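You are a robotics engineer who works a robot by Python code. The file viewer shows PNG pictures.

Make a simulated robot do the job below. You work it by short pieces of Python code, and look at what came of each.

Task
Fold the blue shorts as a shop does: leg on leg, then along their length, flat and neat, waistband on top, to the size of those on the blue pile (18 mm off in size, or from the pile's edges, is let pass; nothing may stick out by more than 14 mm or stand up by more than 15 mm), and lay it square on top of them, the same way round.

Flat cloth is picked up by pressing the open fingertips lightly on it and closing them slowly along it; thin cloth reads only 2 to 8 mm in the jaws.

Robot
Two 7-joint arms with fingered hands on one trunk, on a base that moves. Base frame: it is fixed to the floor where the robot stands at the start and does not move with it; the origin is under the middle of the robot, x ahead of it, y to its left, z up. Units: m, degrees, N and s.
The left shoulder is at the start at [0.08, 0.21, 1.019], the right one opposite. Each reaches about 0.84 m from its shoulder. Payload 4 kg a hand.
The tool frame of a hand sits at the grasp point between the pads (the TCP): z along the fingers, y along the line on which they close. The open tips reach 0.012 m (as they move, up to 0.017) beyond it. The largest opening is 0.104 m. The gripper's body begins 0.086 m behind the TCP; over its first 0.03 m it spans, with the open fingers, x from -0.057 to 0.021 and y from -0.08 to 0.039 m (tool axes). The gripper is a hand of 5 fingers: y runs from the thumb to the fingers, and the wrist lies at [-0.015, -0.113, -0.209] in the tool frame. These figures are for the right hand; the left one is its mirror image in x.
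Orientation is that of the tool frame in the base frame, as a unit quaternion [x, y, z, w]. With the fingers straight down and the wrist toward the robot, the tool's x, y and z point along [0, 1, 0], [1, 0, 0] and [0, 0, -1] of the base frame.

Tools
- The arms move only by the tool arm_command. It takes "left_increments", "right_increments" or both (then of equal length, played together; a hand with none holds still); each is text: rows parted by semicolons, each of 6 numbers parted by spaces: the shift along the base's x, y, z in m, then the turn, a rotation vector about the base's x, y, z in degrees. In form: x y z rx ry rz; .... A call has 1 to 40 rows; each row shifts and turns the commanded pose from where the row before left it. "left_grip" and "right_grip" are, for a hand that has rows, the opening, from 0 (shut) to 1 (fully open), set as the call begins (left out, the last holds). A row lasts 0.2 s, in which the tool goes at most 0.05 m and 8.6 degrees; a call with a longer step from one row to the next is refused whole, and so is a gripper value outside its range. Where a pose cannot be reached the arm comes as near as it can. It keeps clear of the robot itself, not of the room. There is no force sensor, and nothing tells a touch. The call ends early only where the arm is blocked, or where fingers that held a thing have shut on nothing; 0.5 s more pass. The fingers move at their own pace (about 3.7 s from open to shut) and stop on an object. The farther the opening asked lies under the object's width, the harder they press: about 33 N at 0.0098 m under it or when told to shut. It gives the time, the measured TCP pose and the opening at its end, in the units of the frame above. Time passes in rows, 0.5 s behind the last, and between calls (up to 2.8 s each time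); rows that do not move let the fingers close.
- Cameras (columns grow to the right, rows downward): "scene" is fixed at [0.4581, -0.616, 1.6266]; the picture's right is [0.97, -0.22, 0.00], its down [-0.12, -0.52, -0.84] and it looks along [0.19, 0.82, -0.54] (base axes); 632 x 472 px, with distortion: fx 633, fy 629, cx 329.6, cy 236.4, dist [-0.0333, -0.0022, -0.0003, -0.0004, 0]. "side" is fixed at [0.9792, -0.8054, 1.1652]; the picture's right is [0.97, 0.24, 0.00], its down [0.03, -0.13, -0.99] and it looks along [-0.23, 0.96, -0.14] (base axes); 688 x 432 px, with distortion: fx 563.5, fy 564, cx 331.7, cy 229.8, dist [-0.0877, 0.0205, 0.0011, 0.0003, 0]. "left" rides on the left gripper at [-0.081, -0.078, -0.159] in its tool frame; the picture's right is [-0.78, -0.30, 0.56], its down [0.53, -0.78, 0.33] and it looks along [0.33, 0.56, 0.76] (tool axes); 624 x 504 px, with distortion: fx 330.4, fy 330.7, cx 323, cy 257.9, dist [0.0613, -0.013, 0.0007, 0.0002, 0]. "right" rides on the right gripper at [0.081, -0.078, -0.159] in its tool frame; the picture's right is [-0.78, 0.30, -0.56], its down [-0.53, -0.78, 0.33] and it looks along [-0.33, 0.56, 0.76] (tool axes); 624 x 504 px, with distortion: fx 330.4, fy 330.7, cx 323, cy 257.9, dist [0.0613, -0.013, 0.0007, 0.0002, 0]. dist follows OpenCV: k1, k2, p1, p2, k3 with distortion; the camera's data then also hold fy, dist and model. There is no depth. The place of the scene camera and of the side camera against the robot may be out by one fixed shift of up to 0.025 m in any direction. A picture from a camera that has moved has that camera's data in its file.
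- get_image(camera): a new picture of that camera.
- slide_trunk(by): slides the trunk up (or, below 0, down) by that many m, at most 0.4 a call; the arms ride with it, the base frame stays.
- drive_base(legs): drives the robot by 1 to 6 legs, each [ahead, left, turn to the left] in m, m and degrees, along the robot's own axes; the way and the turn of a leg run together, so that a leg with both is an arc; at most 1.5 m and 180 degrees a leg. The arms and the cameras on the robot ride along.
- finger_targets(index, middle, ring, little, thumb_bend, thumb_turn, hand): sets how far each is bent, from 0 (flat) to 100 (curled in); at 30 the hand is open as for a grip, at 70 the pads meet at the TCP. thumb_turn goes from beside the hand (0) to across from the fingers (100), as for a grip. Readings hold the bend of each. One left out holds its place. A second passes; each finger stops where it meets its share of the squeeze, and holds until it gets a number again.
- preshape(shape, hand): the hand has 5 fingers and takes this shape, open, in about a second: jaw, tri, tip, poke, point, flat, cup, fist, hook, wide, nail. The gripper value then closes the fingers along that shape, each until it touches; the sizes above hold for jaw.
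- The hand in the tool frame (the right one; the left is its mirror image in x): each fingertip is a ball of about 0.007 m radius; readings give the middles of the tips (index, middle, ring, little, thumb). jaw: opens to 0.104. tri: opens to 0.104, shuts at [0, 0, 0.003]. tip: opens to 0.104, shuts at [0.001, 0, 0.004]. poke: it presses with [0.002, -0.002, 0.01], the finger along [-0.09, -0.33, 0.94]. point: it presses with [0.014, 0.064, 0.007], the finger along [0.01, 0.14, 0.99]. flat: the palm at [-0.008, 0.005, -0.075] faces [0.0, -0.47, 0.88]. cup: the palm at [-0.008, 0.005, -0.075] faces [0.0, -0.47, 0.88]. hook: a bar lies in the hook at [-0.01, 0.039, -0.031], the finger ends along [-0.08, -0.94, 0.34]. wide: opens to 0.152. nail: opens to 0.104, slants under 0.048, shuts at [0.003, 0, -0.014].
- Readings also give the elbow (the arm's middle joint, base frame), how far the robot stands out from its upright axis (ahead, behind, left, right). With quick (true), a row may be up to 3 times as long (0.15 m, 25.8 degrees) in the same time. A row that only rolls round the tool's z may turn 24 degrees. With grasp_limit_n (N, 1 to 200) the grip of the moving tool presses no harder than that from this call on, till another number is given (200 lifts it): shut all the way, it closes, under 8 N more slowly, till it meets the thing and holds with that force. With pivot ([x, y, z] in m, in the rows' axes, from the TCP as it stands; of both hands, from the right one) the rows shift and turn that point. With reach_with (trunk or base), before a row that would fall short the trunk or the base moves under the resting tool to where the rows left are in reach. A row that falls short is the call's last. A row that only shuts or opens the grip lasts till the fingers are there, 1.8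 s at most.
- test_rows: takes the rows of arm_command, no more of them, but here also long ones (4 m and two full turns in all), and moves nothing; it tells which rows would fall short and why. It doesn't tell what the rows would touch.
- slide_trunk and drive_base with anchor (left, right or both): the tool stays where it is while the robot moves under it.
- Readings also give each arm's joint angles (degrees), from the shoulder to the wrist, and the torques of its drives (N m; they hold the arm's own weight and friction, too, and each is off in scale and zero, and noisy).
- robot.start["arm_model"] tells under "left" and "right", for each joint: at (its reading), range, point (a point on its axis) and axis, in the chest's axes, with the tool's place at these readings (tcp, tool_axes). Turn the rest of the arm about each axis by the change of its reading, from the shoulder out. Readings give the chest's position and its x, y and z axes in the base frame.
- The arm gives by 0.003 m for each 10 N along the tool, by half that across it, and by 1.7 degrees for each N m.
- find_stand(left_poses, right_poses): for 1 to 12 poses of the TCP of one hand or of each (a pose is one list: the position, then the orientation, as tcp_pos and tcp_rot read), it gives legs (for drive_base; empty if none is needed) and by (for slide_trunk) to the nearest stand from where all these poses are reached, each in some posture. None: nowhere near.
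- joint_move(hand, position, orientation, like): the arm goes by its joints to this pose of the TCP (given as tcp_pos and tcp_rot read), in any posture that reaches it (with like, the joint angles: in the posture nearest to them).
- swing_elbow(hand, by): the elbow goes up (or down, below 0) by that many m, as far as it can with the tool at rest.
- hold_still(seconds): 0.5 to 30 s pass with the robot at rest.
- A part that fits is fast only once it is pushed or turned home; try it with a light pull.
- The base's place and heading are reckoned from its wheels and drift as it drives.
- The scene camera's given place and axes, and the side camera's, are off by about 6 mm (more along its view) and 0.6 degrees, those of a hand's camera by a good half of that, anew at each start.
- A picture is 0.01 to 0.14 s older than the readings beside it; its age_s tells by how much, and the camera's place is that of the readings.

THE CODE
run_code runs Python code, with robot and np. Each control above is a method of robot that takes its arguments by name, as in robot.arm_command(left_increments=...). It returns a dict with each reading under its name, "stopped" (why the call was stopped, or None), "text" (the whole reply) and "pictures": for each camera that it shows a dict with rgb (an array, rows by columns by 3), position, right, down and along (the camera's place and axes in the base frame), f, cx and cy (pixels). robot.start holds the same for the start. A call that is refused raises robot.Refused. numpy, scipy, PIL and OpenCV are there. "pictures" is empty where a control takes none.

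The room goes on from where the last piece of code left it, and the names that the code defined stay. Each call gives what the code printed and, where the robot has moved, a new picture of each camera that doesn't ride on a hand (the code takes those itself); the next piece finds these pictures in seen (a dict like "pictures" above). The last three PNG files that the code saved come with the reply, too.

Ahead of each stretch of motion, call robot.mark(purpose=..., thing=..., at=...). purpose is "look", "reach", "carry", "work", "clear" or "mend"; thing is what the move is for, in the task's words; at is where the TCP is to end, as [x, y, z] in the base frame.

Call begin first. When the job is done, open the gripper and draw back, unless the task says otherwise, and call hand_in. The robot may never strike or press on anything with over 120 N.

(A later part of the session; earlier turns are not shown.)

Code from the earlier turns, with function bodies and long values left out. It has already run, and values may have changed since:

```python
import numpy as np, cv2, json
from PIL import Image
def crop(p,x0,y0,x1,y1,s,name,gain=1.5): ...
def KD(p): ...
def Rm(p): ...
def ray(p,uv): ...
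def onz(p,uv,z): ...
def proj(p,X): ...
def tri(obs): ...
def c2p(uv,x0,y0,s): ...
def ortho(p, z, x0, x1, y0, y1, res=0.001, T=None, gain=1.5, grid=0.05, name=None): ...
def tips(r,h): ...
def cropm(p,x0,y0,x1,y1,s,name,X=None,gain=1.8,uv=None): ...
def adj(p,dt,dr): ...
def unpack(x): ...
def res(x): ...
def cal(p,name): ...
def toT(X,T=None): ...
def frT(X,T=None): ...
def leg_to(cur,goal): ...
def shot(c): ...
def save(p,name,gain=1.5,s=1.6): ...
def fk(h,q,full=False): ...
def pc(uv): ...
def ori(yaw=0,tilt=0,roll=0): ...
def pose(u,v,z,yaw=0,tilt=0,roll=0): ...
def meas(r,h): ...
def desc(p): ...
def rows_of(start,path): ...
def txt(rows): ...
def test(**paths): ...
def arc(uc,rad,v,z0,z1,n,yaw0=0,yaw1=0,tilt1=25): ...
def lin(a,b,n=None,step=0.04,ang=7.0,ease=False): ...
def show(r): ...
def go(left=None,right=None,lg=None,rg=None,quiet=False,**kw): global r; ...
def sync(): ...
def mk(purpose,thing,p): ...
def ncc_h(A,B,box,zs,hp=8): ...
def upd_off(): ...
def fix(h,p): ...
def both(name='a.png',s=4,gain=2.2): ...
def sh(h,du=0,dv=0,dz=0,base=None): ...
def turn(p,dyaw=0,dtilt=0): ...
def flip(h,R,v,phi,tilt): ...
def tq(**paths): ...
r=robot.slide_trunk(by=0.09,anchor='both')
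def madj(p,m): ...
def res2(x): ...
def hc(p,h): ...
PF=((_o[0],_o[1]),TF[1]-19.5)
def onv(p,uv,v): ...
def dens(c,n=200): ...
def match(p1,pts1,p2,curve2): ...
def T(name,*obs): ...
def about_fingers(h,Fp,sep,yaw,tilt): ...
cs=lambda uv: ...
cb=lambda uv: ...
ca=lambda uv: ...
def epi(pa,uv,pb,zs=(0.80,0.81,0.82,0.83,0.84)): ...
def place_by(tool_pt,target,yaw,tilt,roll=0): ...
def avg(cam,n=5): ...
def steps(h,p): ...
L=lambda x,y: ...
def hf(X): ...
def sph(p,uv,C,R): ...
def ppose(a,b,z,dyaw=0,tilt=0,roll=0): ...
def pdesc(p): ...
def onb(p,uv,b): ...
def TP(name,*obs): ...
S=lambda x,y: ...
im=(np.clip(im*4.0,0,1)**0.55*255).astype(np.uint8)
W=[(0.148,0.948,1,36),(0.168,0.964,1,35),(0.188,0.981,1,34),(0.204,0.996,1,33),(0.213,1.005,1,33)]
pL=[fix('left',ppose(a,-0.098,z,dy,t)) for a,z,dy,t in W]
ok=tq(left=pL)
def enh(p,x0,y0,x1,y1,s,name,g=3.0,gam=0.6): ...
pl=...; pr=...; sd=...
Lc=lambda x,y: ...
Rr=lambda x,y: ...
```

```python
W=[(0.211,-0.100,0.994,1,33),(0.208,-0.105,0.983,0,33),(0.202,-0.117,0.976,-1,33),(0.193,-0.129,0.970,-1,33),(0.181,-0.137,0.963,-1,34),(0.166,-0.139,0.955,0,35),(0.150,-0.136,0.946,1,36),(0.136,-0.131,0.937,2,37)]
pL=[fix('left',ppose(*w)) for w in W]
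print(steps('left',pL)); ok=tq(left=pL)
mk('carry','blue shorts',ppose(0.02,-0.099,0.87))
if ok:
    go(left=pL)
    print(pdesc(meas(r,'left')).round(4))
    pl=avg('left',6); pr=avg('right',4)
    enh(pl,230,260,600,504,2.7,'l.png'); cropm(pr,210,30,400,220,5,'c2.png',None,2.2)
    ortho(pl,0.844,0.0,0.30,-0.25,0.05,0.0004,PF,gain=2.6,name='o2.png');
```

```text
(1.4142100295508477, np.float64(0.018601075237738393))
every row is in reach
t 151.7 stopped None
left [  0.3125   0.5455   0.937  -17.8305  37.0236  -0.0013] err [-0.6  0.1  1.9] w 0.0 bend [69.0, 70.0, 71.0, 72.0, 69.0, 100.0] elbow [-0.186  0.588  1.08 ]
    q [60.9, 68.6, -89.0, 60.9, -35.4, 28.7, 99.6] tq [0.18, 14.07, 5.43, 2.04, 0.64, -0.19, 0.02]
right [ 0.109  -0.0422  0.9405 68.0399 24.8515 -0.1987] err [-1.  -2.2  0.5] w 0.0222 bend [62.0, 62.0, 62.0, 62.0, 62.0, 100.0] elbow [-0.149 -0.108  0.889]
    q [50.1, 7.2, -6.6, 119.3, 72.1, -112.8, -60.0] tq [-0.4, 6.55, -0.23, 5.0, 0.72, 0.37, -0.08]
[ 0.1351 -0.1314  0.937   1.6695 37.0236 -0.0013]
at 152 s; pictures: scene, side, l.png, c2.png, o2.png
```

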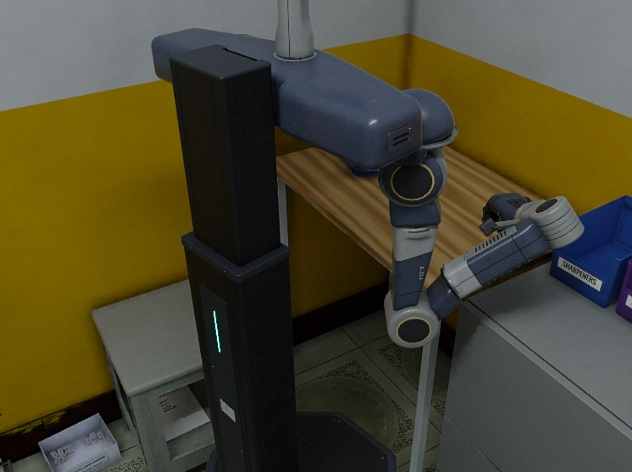

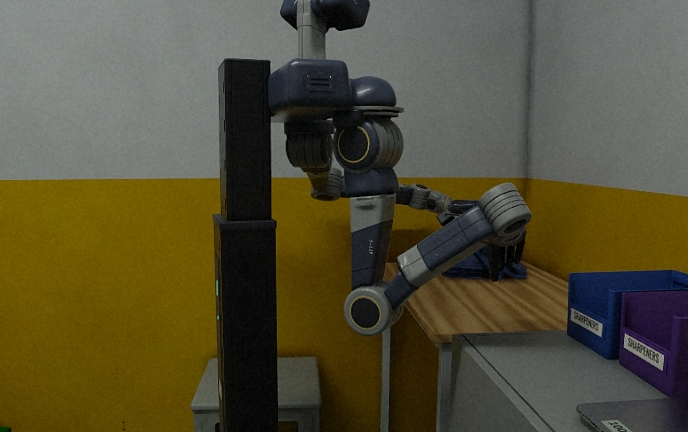

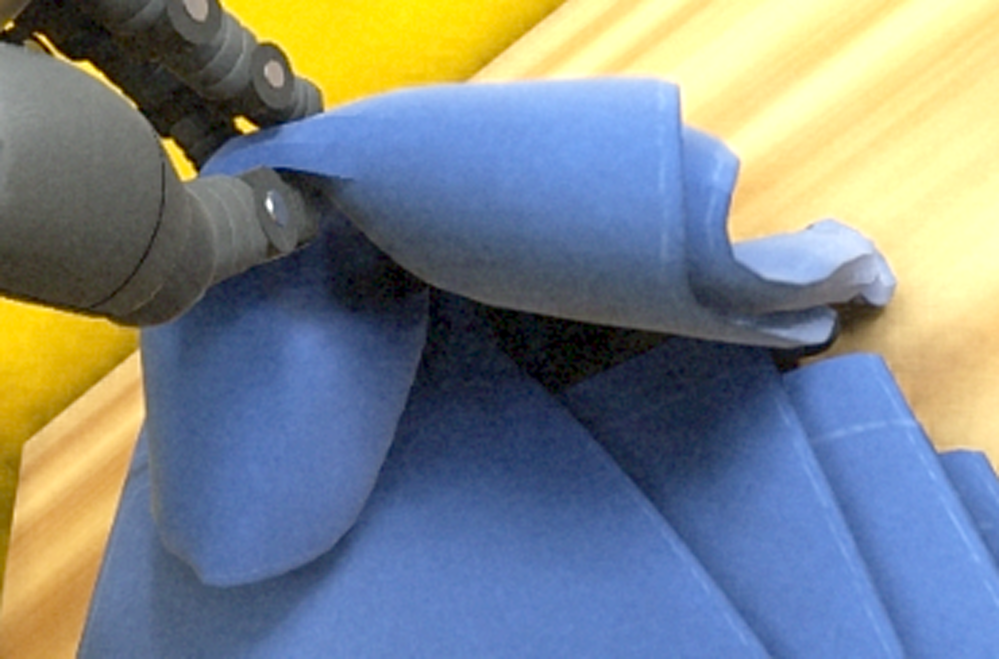

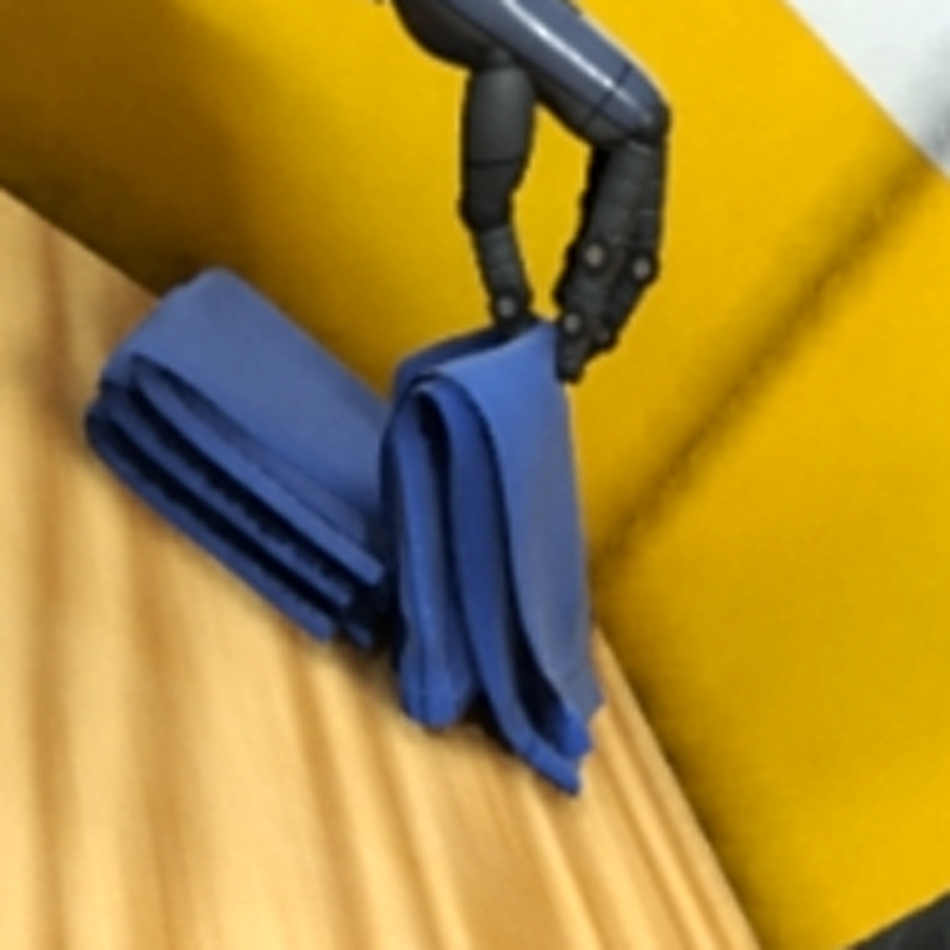

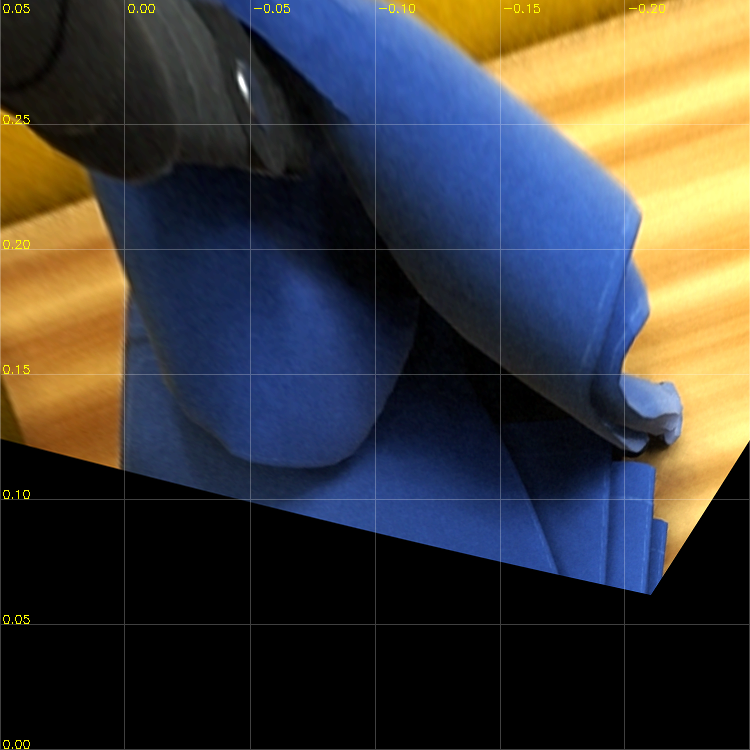

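```python
W=[(0.122,-0.127,0.928,3,37),(0.108,-0.122,0.918,4,38),(0.094,-0.117,0.908,5,38),(0.080,-0.112,0.898,6,39),(0.066,-0.106,0.889,6,39),(0.054,-0.101,0.881,6,40),(0.045,-0.098,0.876,6,40)]
pL=[fix('left',ppose(*w)) for w in W]
print(steps('left',pL)); ok=tq(left=pL)
if ok:
    go(left=pL)
    print(pdesc(meas(r,'left')).round(4))
    pl=avg('left',6); pr=avg('right',4)
    enh(pl,200,220,624,504,2.4,'l.png',2.2,0.75); cropm(pr,210,30,400,220,5,'c2.png',None,2.2)
    sd=avg('side',3);cropm(sd,420,190,560,300,6,'c3.png',None,2.6);
```

```text
(1.4142100295508362, np.float64(0.017916472867168978))
every row is in reach
t 153.9 stopped None
left [  0.2382   0.6062   0.8762 -13.8164  39.9976  -0.1012] err [-0.1 -0.8  2.1] w 0.0 bend [69.0, 70.0, 71.0, 72.0, 69.0, 100.0] elbow [-0.25   0.566  1.023]
    q [73.6, 56.7, -85.6, 58.8, -35.0, 37.3, 84.9] tq [1.68, 12.49, 3.9, 3.05, 0.37, -0.18, 0.03]
right [ 0.1091 -0.0424  0.9404 68.0399 24.8515 -0.1987] err [-0.9 -2.4  0.4] w 0.0222 bend [62.0, 62.0, 62.0, 62.0, 62.0, 100.0] elbow [-0.149 -0.108  0.889]
    q [50.1, 7.2, -6.6, 119.2, 72.0, -112.8, -60.0] tq [-0.53, 6.08, -0.14, 5.03, 0.77, 0.42, -0.06]
[ 0.0448 -0.099   0.8762  5.6836 39.9976 -0.1012]
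at 154 s; pictures: scene, side, l.png, c2.png, c3.png
```

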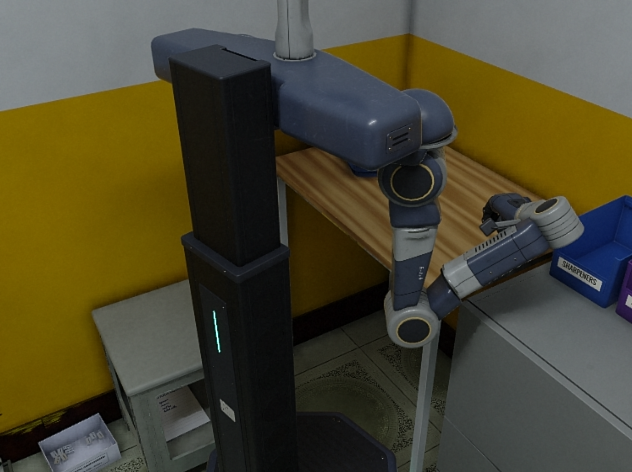

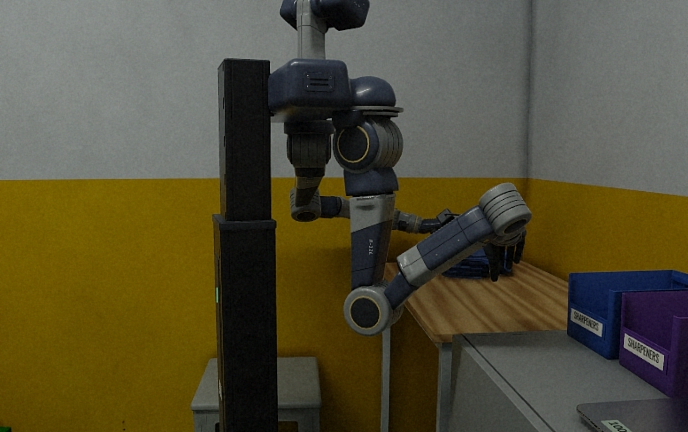

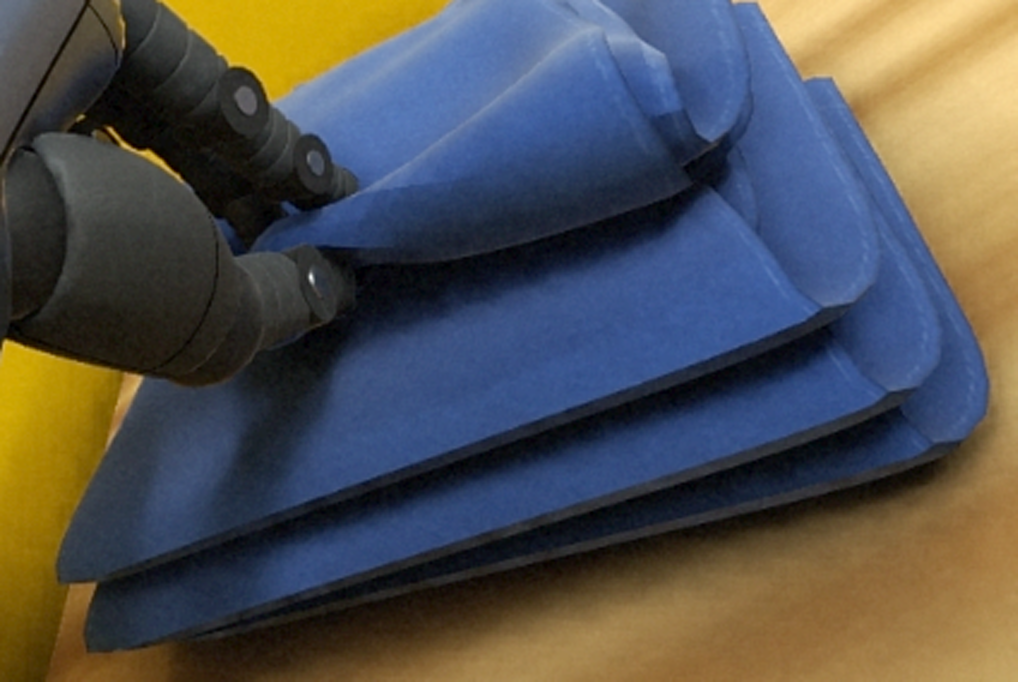

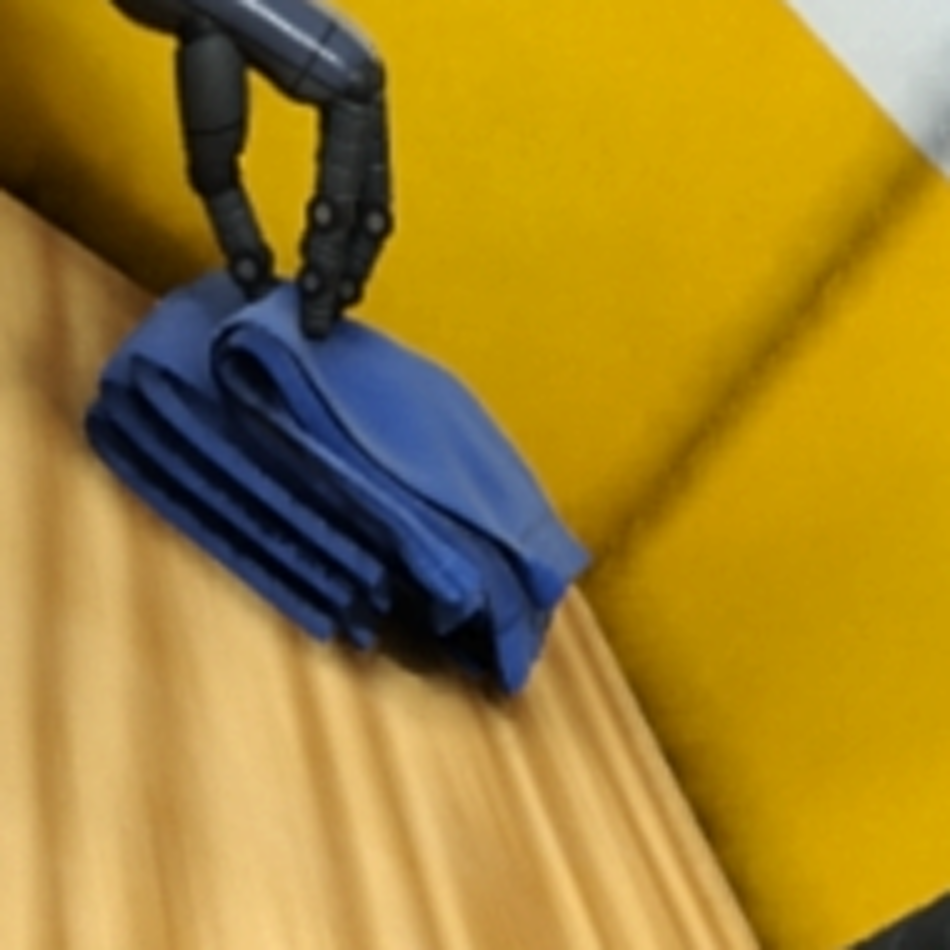

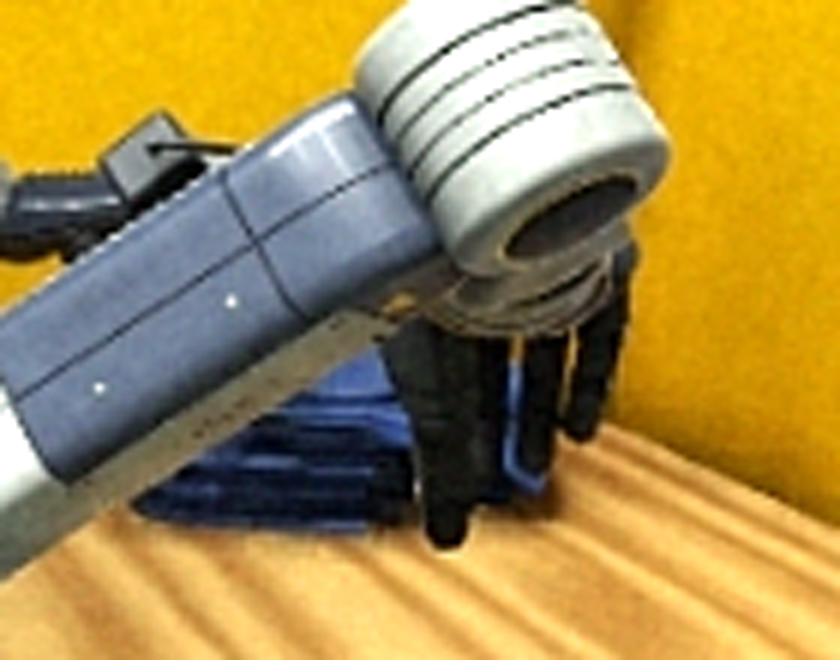

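```python
enh(pl,150,80,624,504,2.1,'l.png',2.0,0.8)
ortho(pl,0.858,-0.03,0.27,-0.25,0.05,0.0004,PF,gain=2.2,name='o2.png')
ortho(pr,0.85,-0.03,0.27,-0.25,0.05,0.0004,PF,gain=2.2,name='o1.png');
```

```text
at 154 s; pictures: l.png, o2.png, o1.png
```

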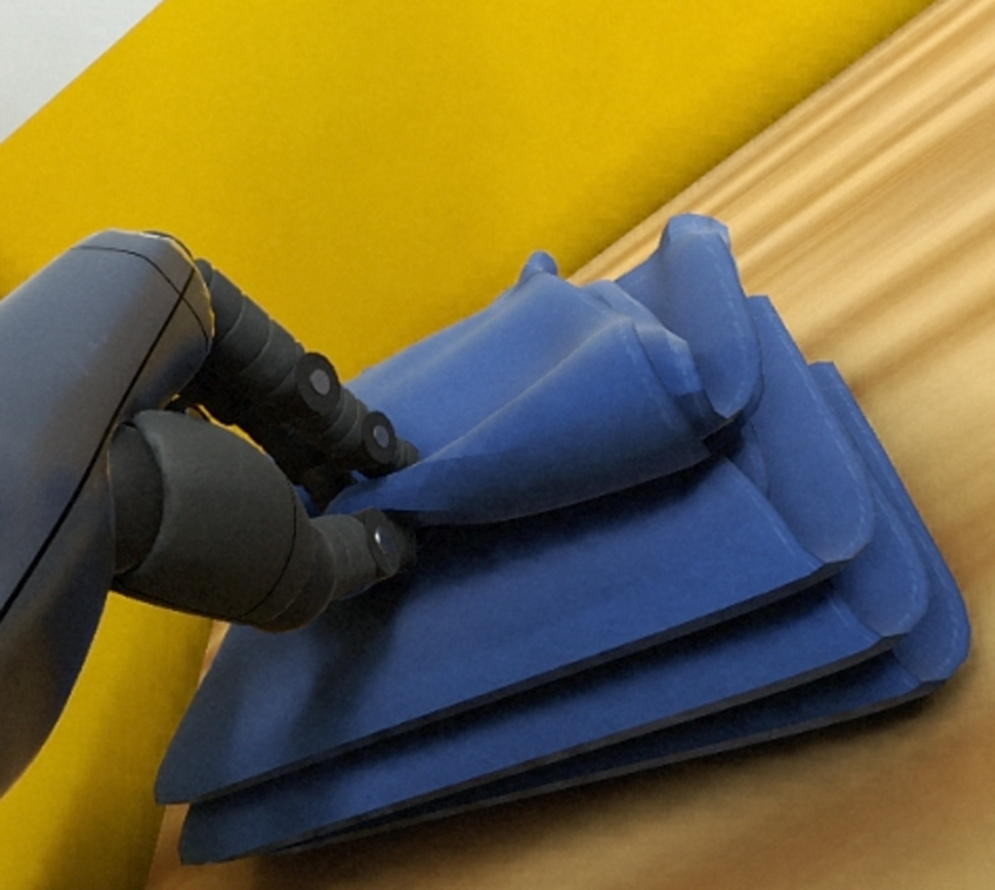

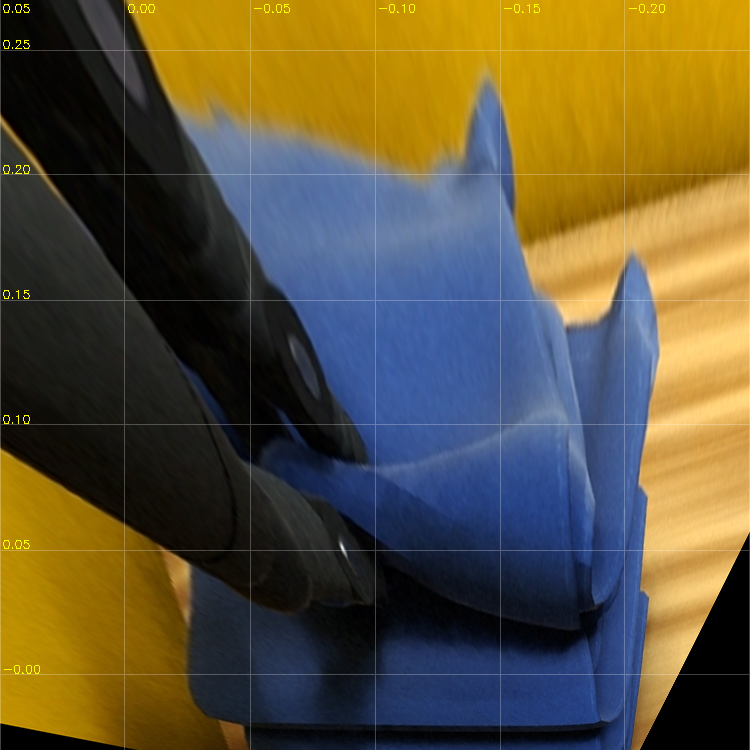

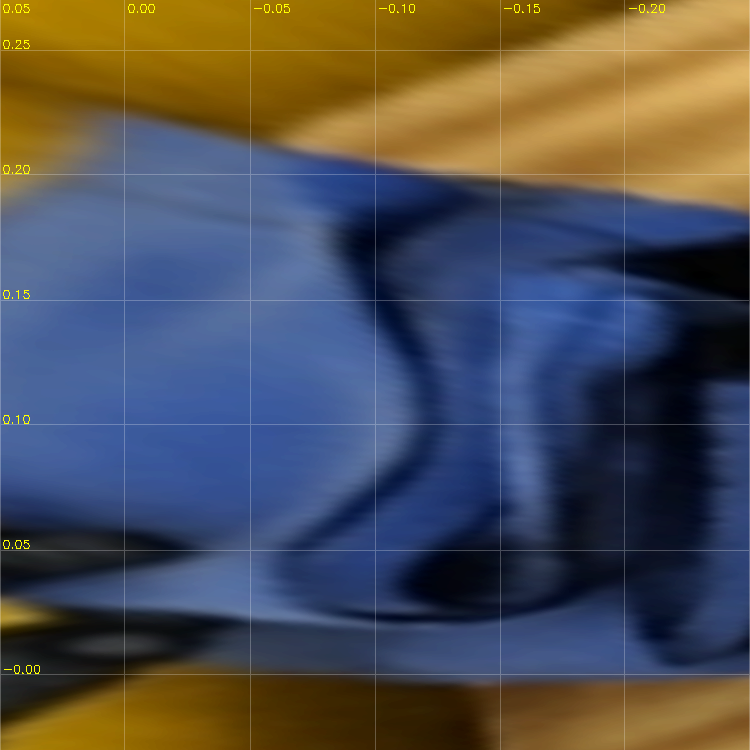

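```python
Lc=lambda x,y:(pl,c2p((x,y),150,80,2.1)); Rr=lambda x,y:(pr,c2p((x,y),210,30,5)); S=lambda x,y:(sd,np.array(c2p((x,y),420,190,6))+np.array([3.3,2.4]))
TP('FO',Lc(708,452),Rr(212,355))
TP('crest',Lc(540,252),Rr(537,562))
TP('top WO',Lc(555,270),Rr(540,610))
TP('hem',Lc(728,232),Rr(468,618))
TP('inner WO',S(542,492),Rr(512,694))
print('inner WO',[onb(*Rr(512,694),b).round(3) for b in (-0.13,-0.145,-0.16)])
print('WC',[onb(*Rr(591,560),b).round(3) for b in (0,-0.02,-0.04,-0.06)])
print('hump',[onb(*Rr(465,385),b).round(3) for b in (0,-0.03,-0.06)])
print('pile fold', [toT(onz(pl,Lc(*q)[1],0.842)[0],PF).round(4) for q in ((157,800),(500,680),(828,563))])
enh(pr,225,65,345,185,8,'c2.png',2.2,0.75)
enh(pl,330,160,560,330,4.3,'c1.png',2.0,0.8)
```

```text
FO [ 0.024  -0.1813  0.8567] [0.0013 0.0013]
crest [ 0.1759 -0.1563  0.8712] [0.001 0.001]
top WO [ 0.1901 -0.1553  0.8563] [0.0018 0.0018]
hem [ 0.1568 -0.2148  0.8475] [0.0019 0.0019]
inner WO [ 0.2102 -0.1264  0.8082] [0.001 0.001]
inner WO [array([ 0.209, -0.13 ,  0.809]), array([ 0.206, -0.145,  0.813]), array([ 0.202, -0.16 ,  0.818])]
WC [array([0.224, 0.   , 0.85 ]), array([ 0.221, -0.02 ,  0.855]), array([ 0.217, -0.04 ,  0.859]), array([ 0.213, -0.06 ,  0.864])]
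hump [array([0.123, 0.   , 0.876]), array([ 0.12 , -0.03 ,  0.882]), array([ 0.118, -0.06 ,  0.888])]
pile fold [array([ 0.0021, -0.0029,  0.842 ]), array([-0.0016, -0.1217,  0.842 ]), array([-0.0013, -0.1899,  0.842 ])]
at 154 s; pictures: c2.png, c1.png
```

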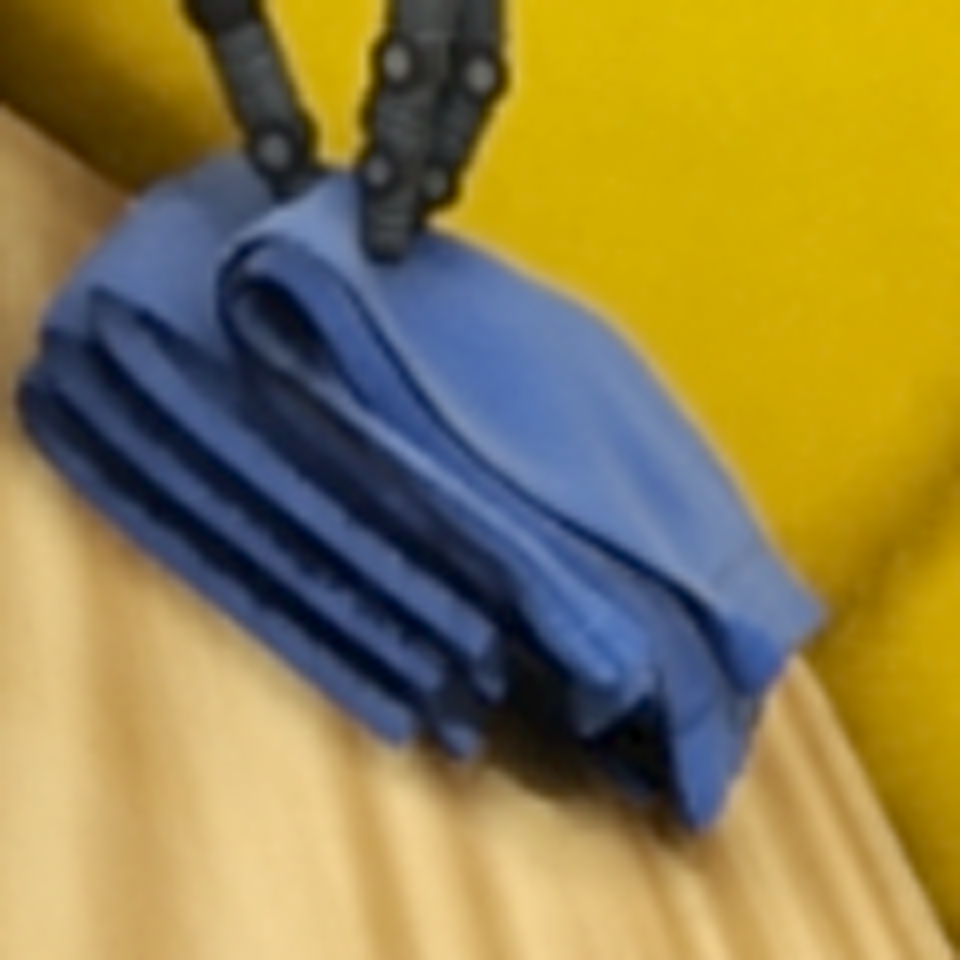

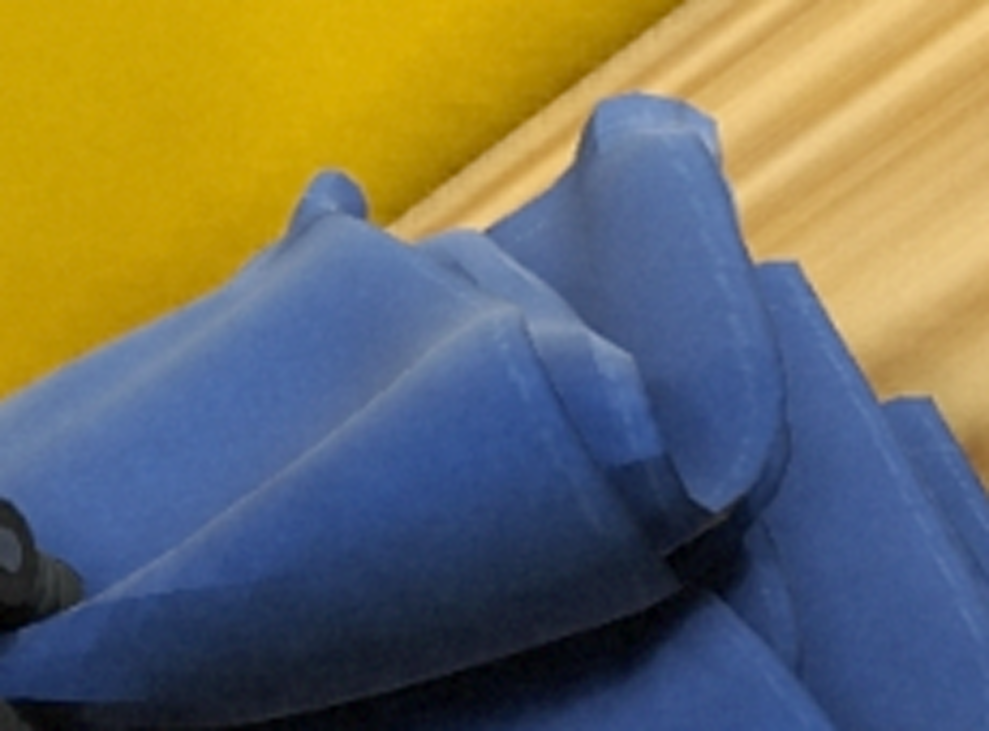

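```python
W=[(0.036,-0.0965,0.873,8,40),(0.027,-0.0955,0.870,9,40),(0.020,-0.0955,0.868,9,40)]
pL=[fix('left',ppose(*w)) for w in W]
print(steps('left',pL)); ok=tq(left=pL)
if ok:
    go(left=pL)
    print(pdesc(meas(r,'left')).round(4)); print(np.array([toT(x,PF) for x in tips(r,'left')]).round(4))
    pl=avg('left',6); pr=avg('right',6)
    enh(pl,150,80,624,504,2.1,'l.png',2.0,0.8); enh(pr,225,65,345,185,8,'c2.png',2.2,0.75)
```

```text
(2.0000076964453473, np.float64(0.009604686356149259))
every row is in reach
t 155.0 stopped None
left [  0.2152   0.6169   0.8684 -10.6871  39.8033   0.069 ] err [-0.4 -0.8  2.3] w 0.0 bend [69.0, 70.0, 71.0, 72.0, 69.0, 100.0] elbow [-0.274  0.561  1.017]
    q [79.2, 55.1, -87.7, 62.6, -36.2, 35.0, 85.0] tq [1.9, 11.56, 3.49, 2.49, 0.11, -0.22, 0.01]
right [ 0.1091 -0.0426  0.9404 68.0399 24.8515 -0.1987] err [-0.9 -2.6  0.4] w 0.0222 bend [62.0, 62.0, 62.0, 62.0, 62.0, 100.0] elbow [-0.149 -0.108  0.889]
    q [50.1, 7.2, -6.6, 119.2, 72.0, -112.7, -60.0] tq [-0.46, 6.03, -0.31, 4.91, 0.78, 0.33, -0.02]
[ 0.0196 -0.0966  0.8684  8.8129 39.8033  0.069 ]
[[ 0.0255 -0.1069  0.8662]
 [ 0.0254 -0.085   0.8658]
 [ 0.0167 -0.0683  0.8684]
 [ 0.0067 -0.055   0.879 ]
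 [ 0.0101 -0.0981  0.856 ]]
at 155 s; pictures: scene, side, l.png, c2.png
```

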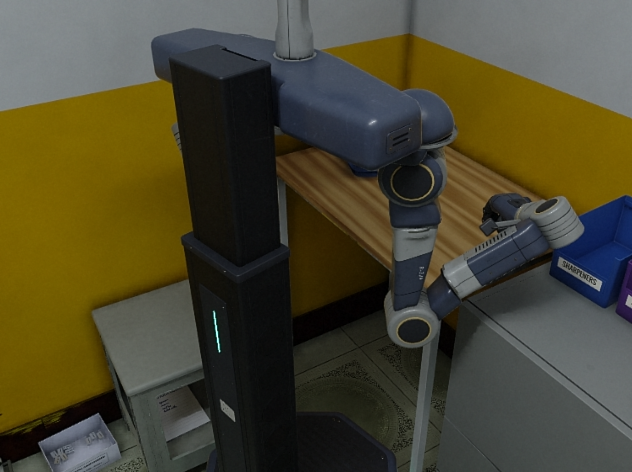

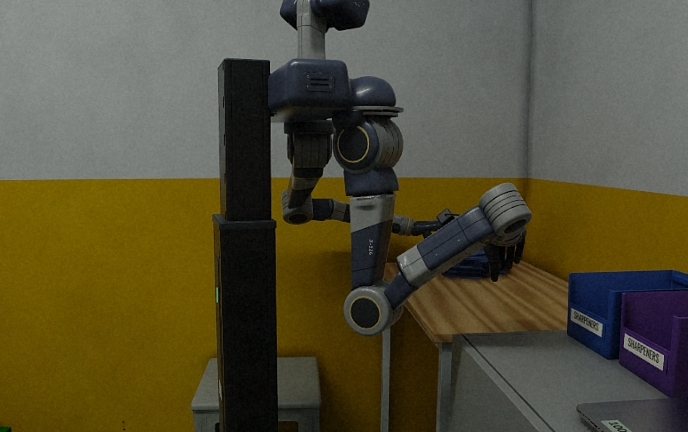

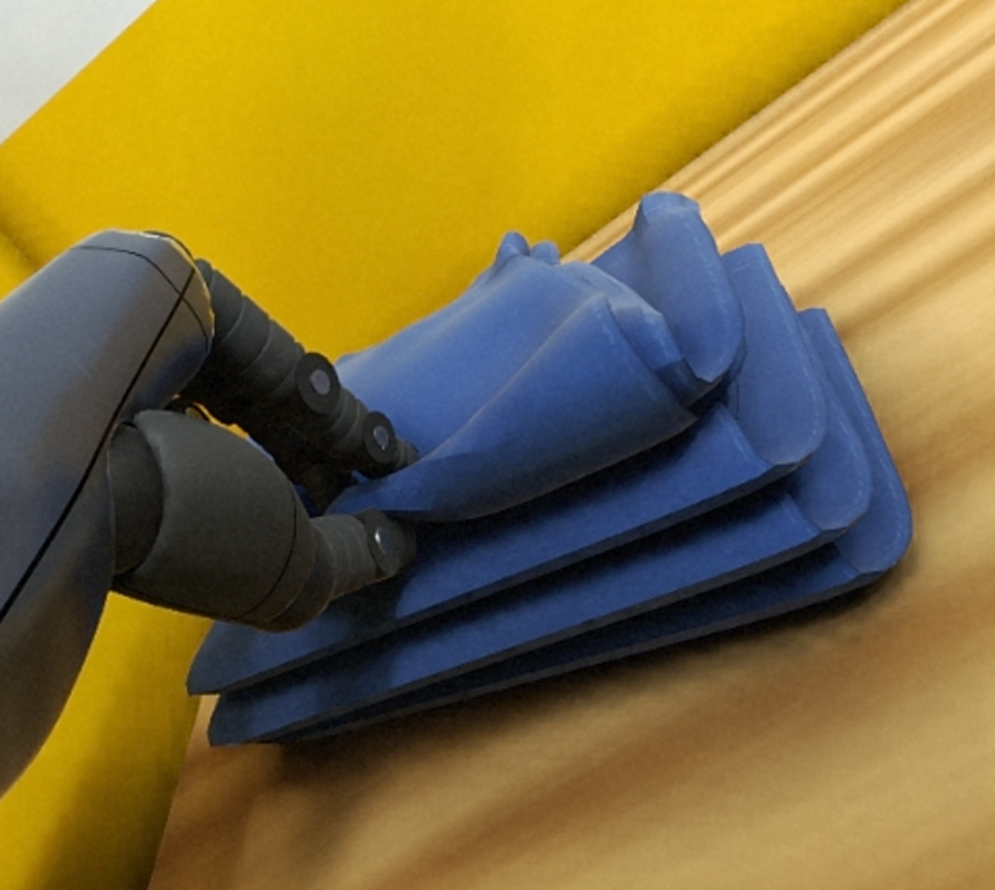

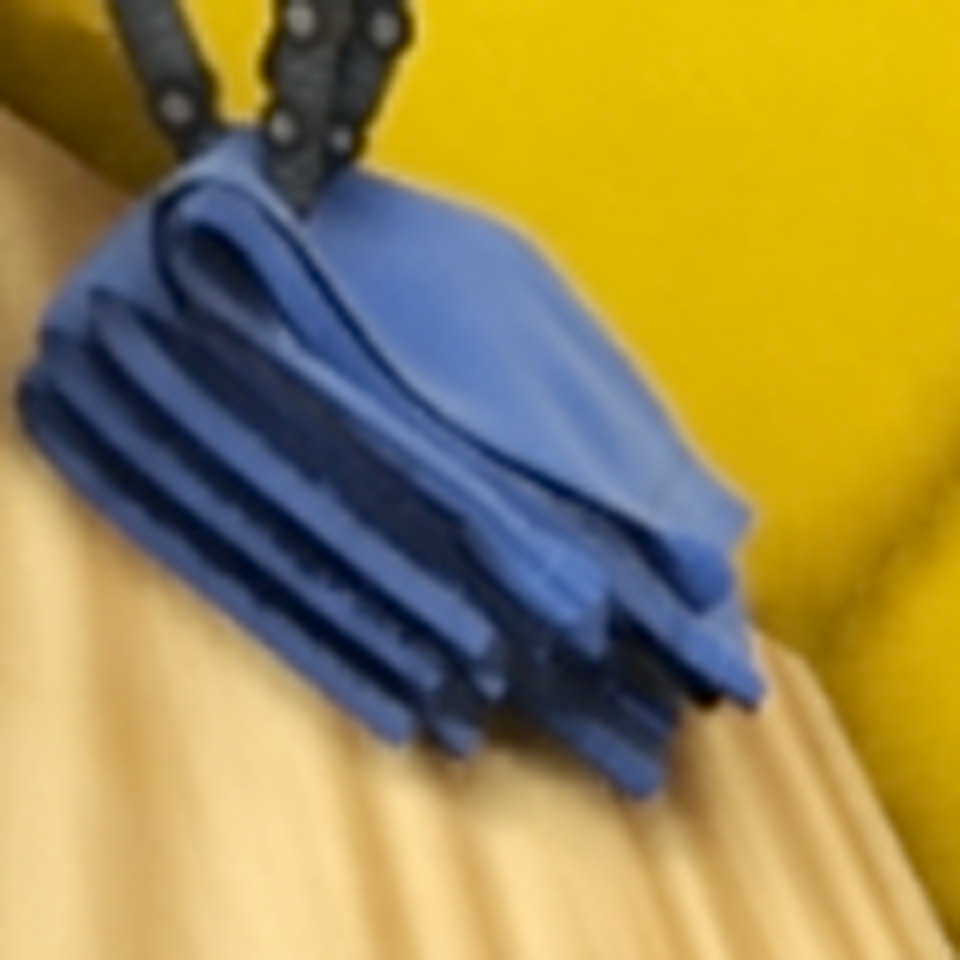

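```python
Lc=lambda x,y:(pl,c2p((x,y),150,80,2.1)); Rr=lambda x,y:(pr,c2p((x,y),225,65,8))
TP('FO',Lc(697,418),Rr(153,225))
TP('crest',Lc(513,232),Rr(705,540))
TP('inner WO',Lc(553,243),Rr(762,700))
TP('hem',Lc(699,205),Rr(565,632))
TP('WC?',Lc(345,355),Rr(753,515))
print('WC',[onb(*Rr(753,515),b).round(3) for b in (0,-0.02,-0.04,-0.06)])
print('hump',[onb(*Rr(520,235),b).round(3) for b in (0,-0.03,-0.06)])
ortho(pl,0.862,-0.03,0.27,-0.25,0.05,0.0004,PF,gain=2.2,name='o2.png')
enh(pl,200,240,400,430,5,'c1.png',3.0,0.6)
```

```text
FO [ 0.0043 -0.1817  0.8576] [0.0023 0.0023]
crest [ 0.1581 -0.1412  0.8766] [0.0005 0.0005]
inner WO [ 0.1963 -0.1451  0.8535] [0.0007 0.0007]
hem [ 0.1351 -0.2033  0.8517] [0.0004 0.0004]
WC? [ 0.1817 -0.029   0.8661] [0.0002 0.0002]
WC [array([0.186, 0.   , 0.86 ]), array([ 0.183, -0.02 ,  0.864]), array([ 0.18 , -0.04 ,  0.869]), array([ 0.177, -0.06 ,  0.873])]
hump [array([0.082, 0.   , 0.879]), array([ 0.08 , -0.03 ,  0.884]), array([ 0.079, -0.06 ,  0.89 ])]
at 155 s; pictures: o2.png, c1.png
```

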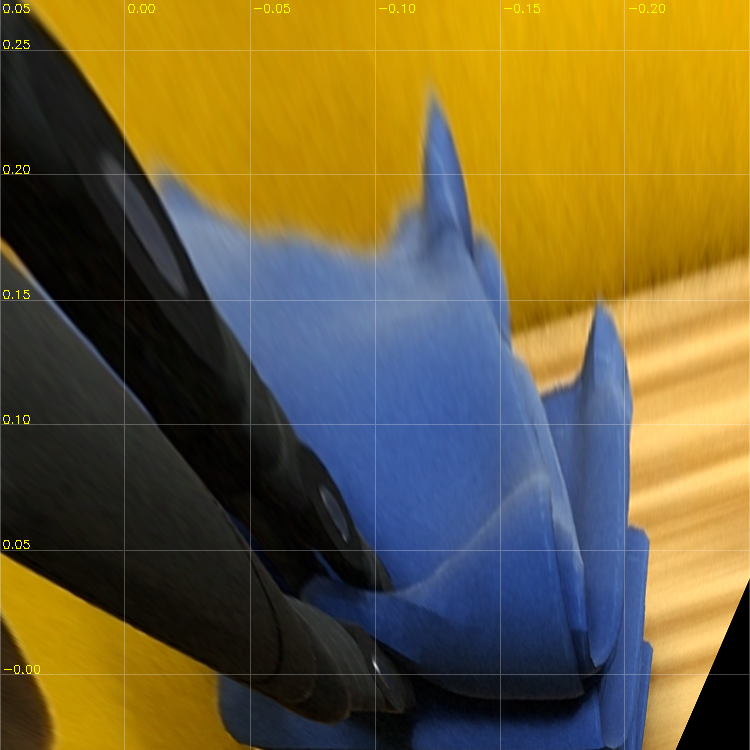

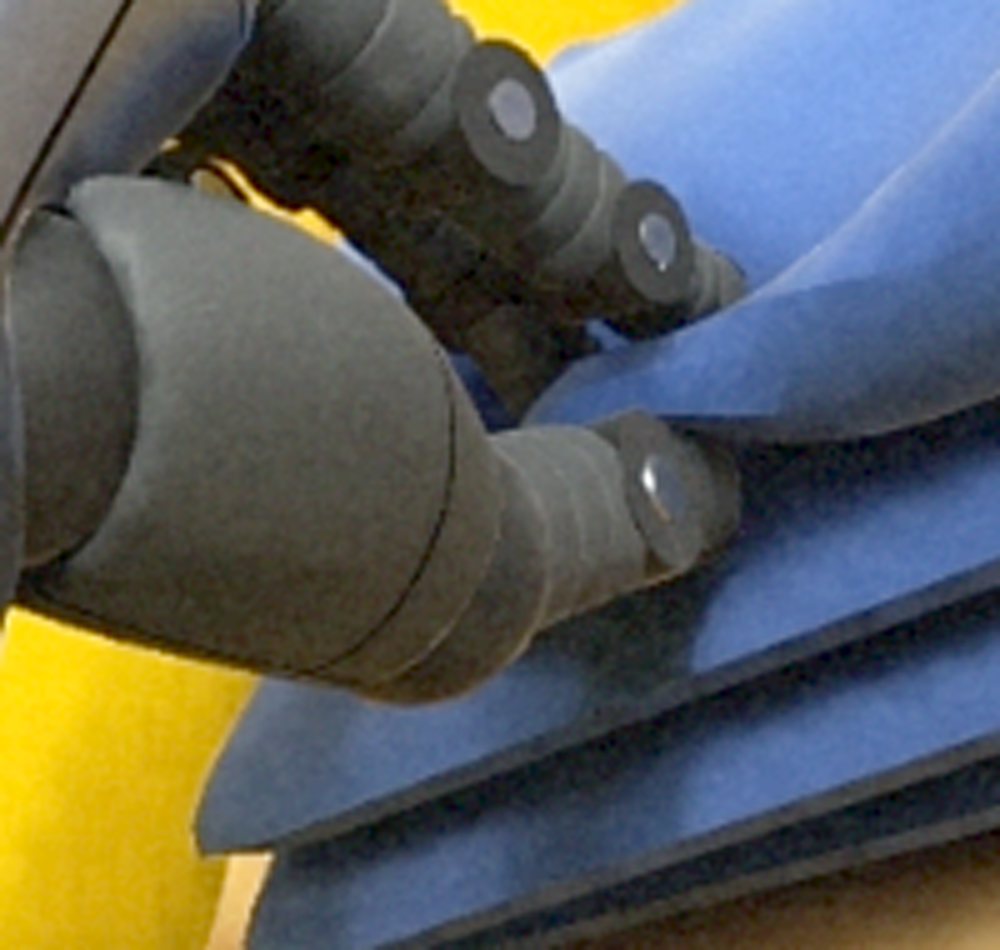

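```python
W=[(0.019,-0.0955,0.869,9,40),(0.017,-0.0955,0.871,9,40),(0.013,-0.0955,0.873,9,40),(0.007,-0.0955,0.876,9,39),(-0.002,-0.0955,0.880,9,38),(-0.011,-0.095,0.888,9,36),(-0.016,-0.092,0.905,11,32),(-0.012,-0.083,0.925,14,27),(0.0,-0.068,0.942,18,22),(0.016,-0.050,0.952,22,17),(0.030,-0.036,0.956,26,13),(0.038,-0.028,0.957,28,11)]
pL=[fix('left',ppose(*w)) for w in W]
def wrist(p): return toT(p[0]+p[1].apply([0.015,-0.113,-0.209]))
print(steps('left',pL),[wrist(p).round(3) for p in pL[::3]+pL[-1:]]); ok=tq(left=pL)
mk('clear','blue shorts',pL[-1])
if ok:
    go(left=pL,lg=0.3)
    upd_off()
    print(pdesc(meas(r,'left')).round(4))
    pl=avg('left',6); pr=avg('right',6)
    save(pl,'l.png',1.7); enh(pr,225,65,345,185,8,'c2.png',2.2,0.75)
    ortho(pl,0.86,-0.03,0.27,-0.25,0.05,0.0004,PF,gain=2.2,name='o2.png')
```

```text
(6.40235577339212, np.float64(0.026076809620810493)) [array([0.   , 0.673, 0.955]), array([-0.01 ,  0.677,  0.965]), array([-0.019,  0.678,  1.02 ]), array([0.057, 0.669, 1.117]), array([0.104, 0.668, 1.139])]
every row is in reach
t 158.2 stopped None
left [ 0.2549  0.6758  0.9566  8.4413 10.7284 -0.1598] err [-0.2  0.5  1.5] w 0.033 bend [59.0, 58.0, 58.0, 58.0, 57.0, 100.0] elbow [-0.171  0.599  1.25 ]
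    q [59.2, 99.9, -119.1, 60.2, -48.5, 24.3, 157.9] tq [1.0, 15.64, 4.28, -2.27, 0.02, -1.08, 0.07]
right [ 0.109  -0.0422  0.9406 68.0399 24.8515 -0.1987] err [-1.  -2.2  0.6] w 0.0222 bend [62.0, 62.0, 62.0, 62.0, 62.0, 100.0] elbow [-0.148 -0.108  0.889]
    q [50.2, 7.2, -6.5, 119.3, 72.2, -112.9, -59.9] tq [-0.27, 5.43, -0.22, 5.53, 0.83, 0.4, -0.04]
[ 0.0373 -0.0278  0.9566 27.9413 10.7284 -0.1598]
at 158 s; pictures: scene, side, l.png, c2.png, o2.png
```

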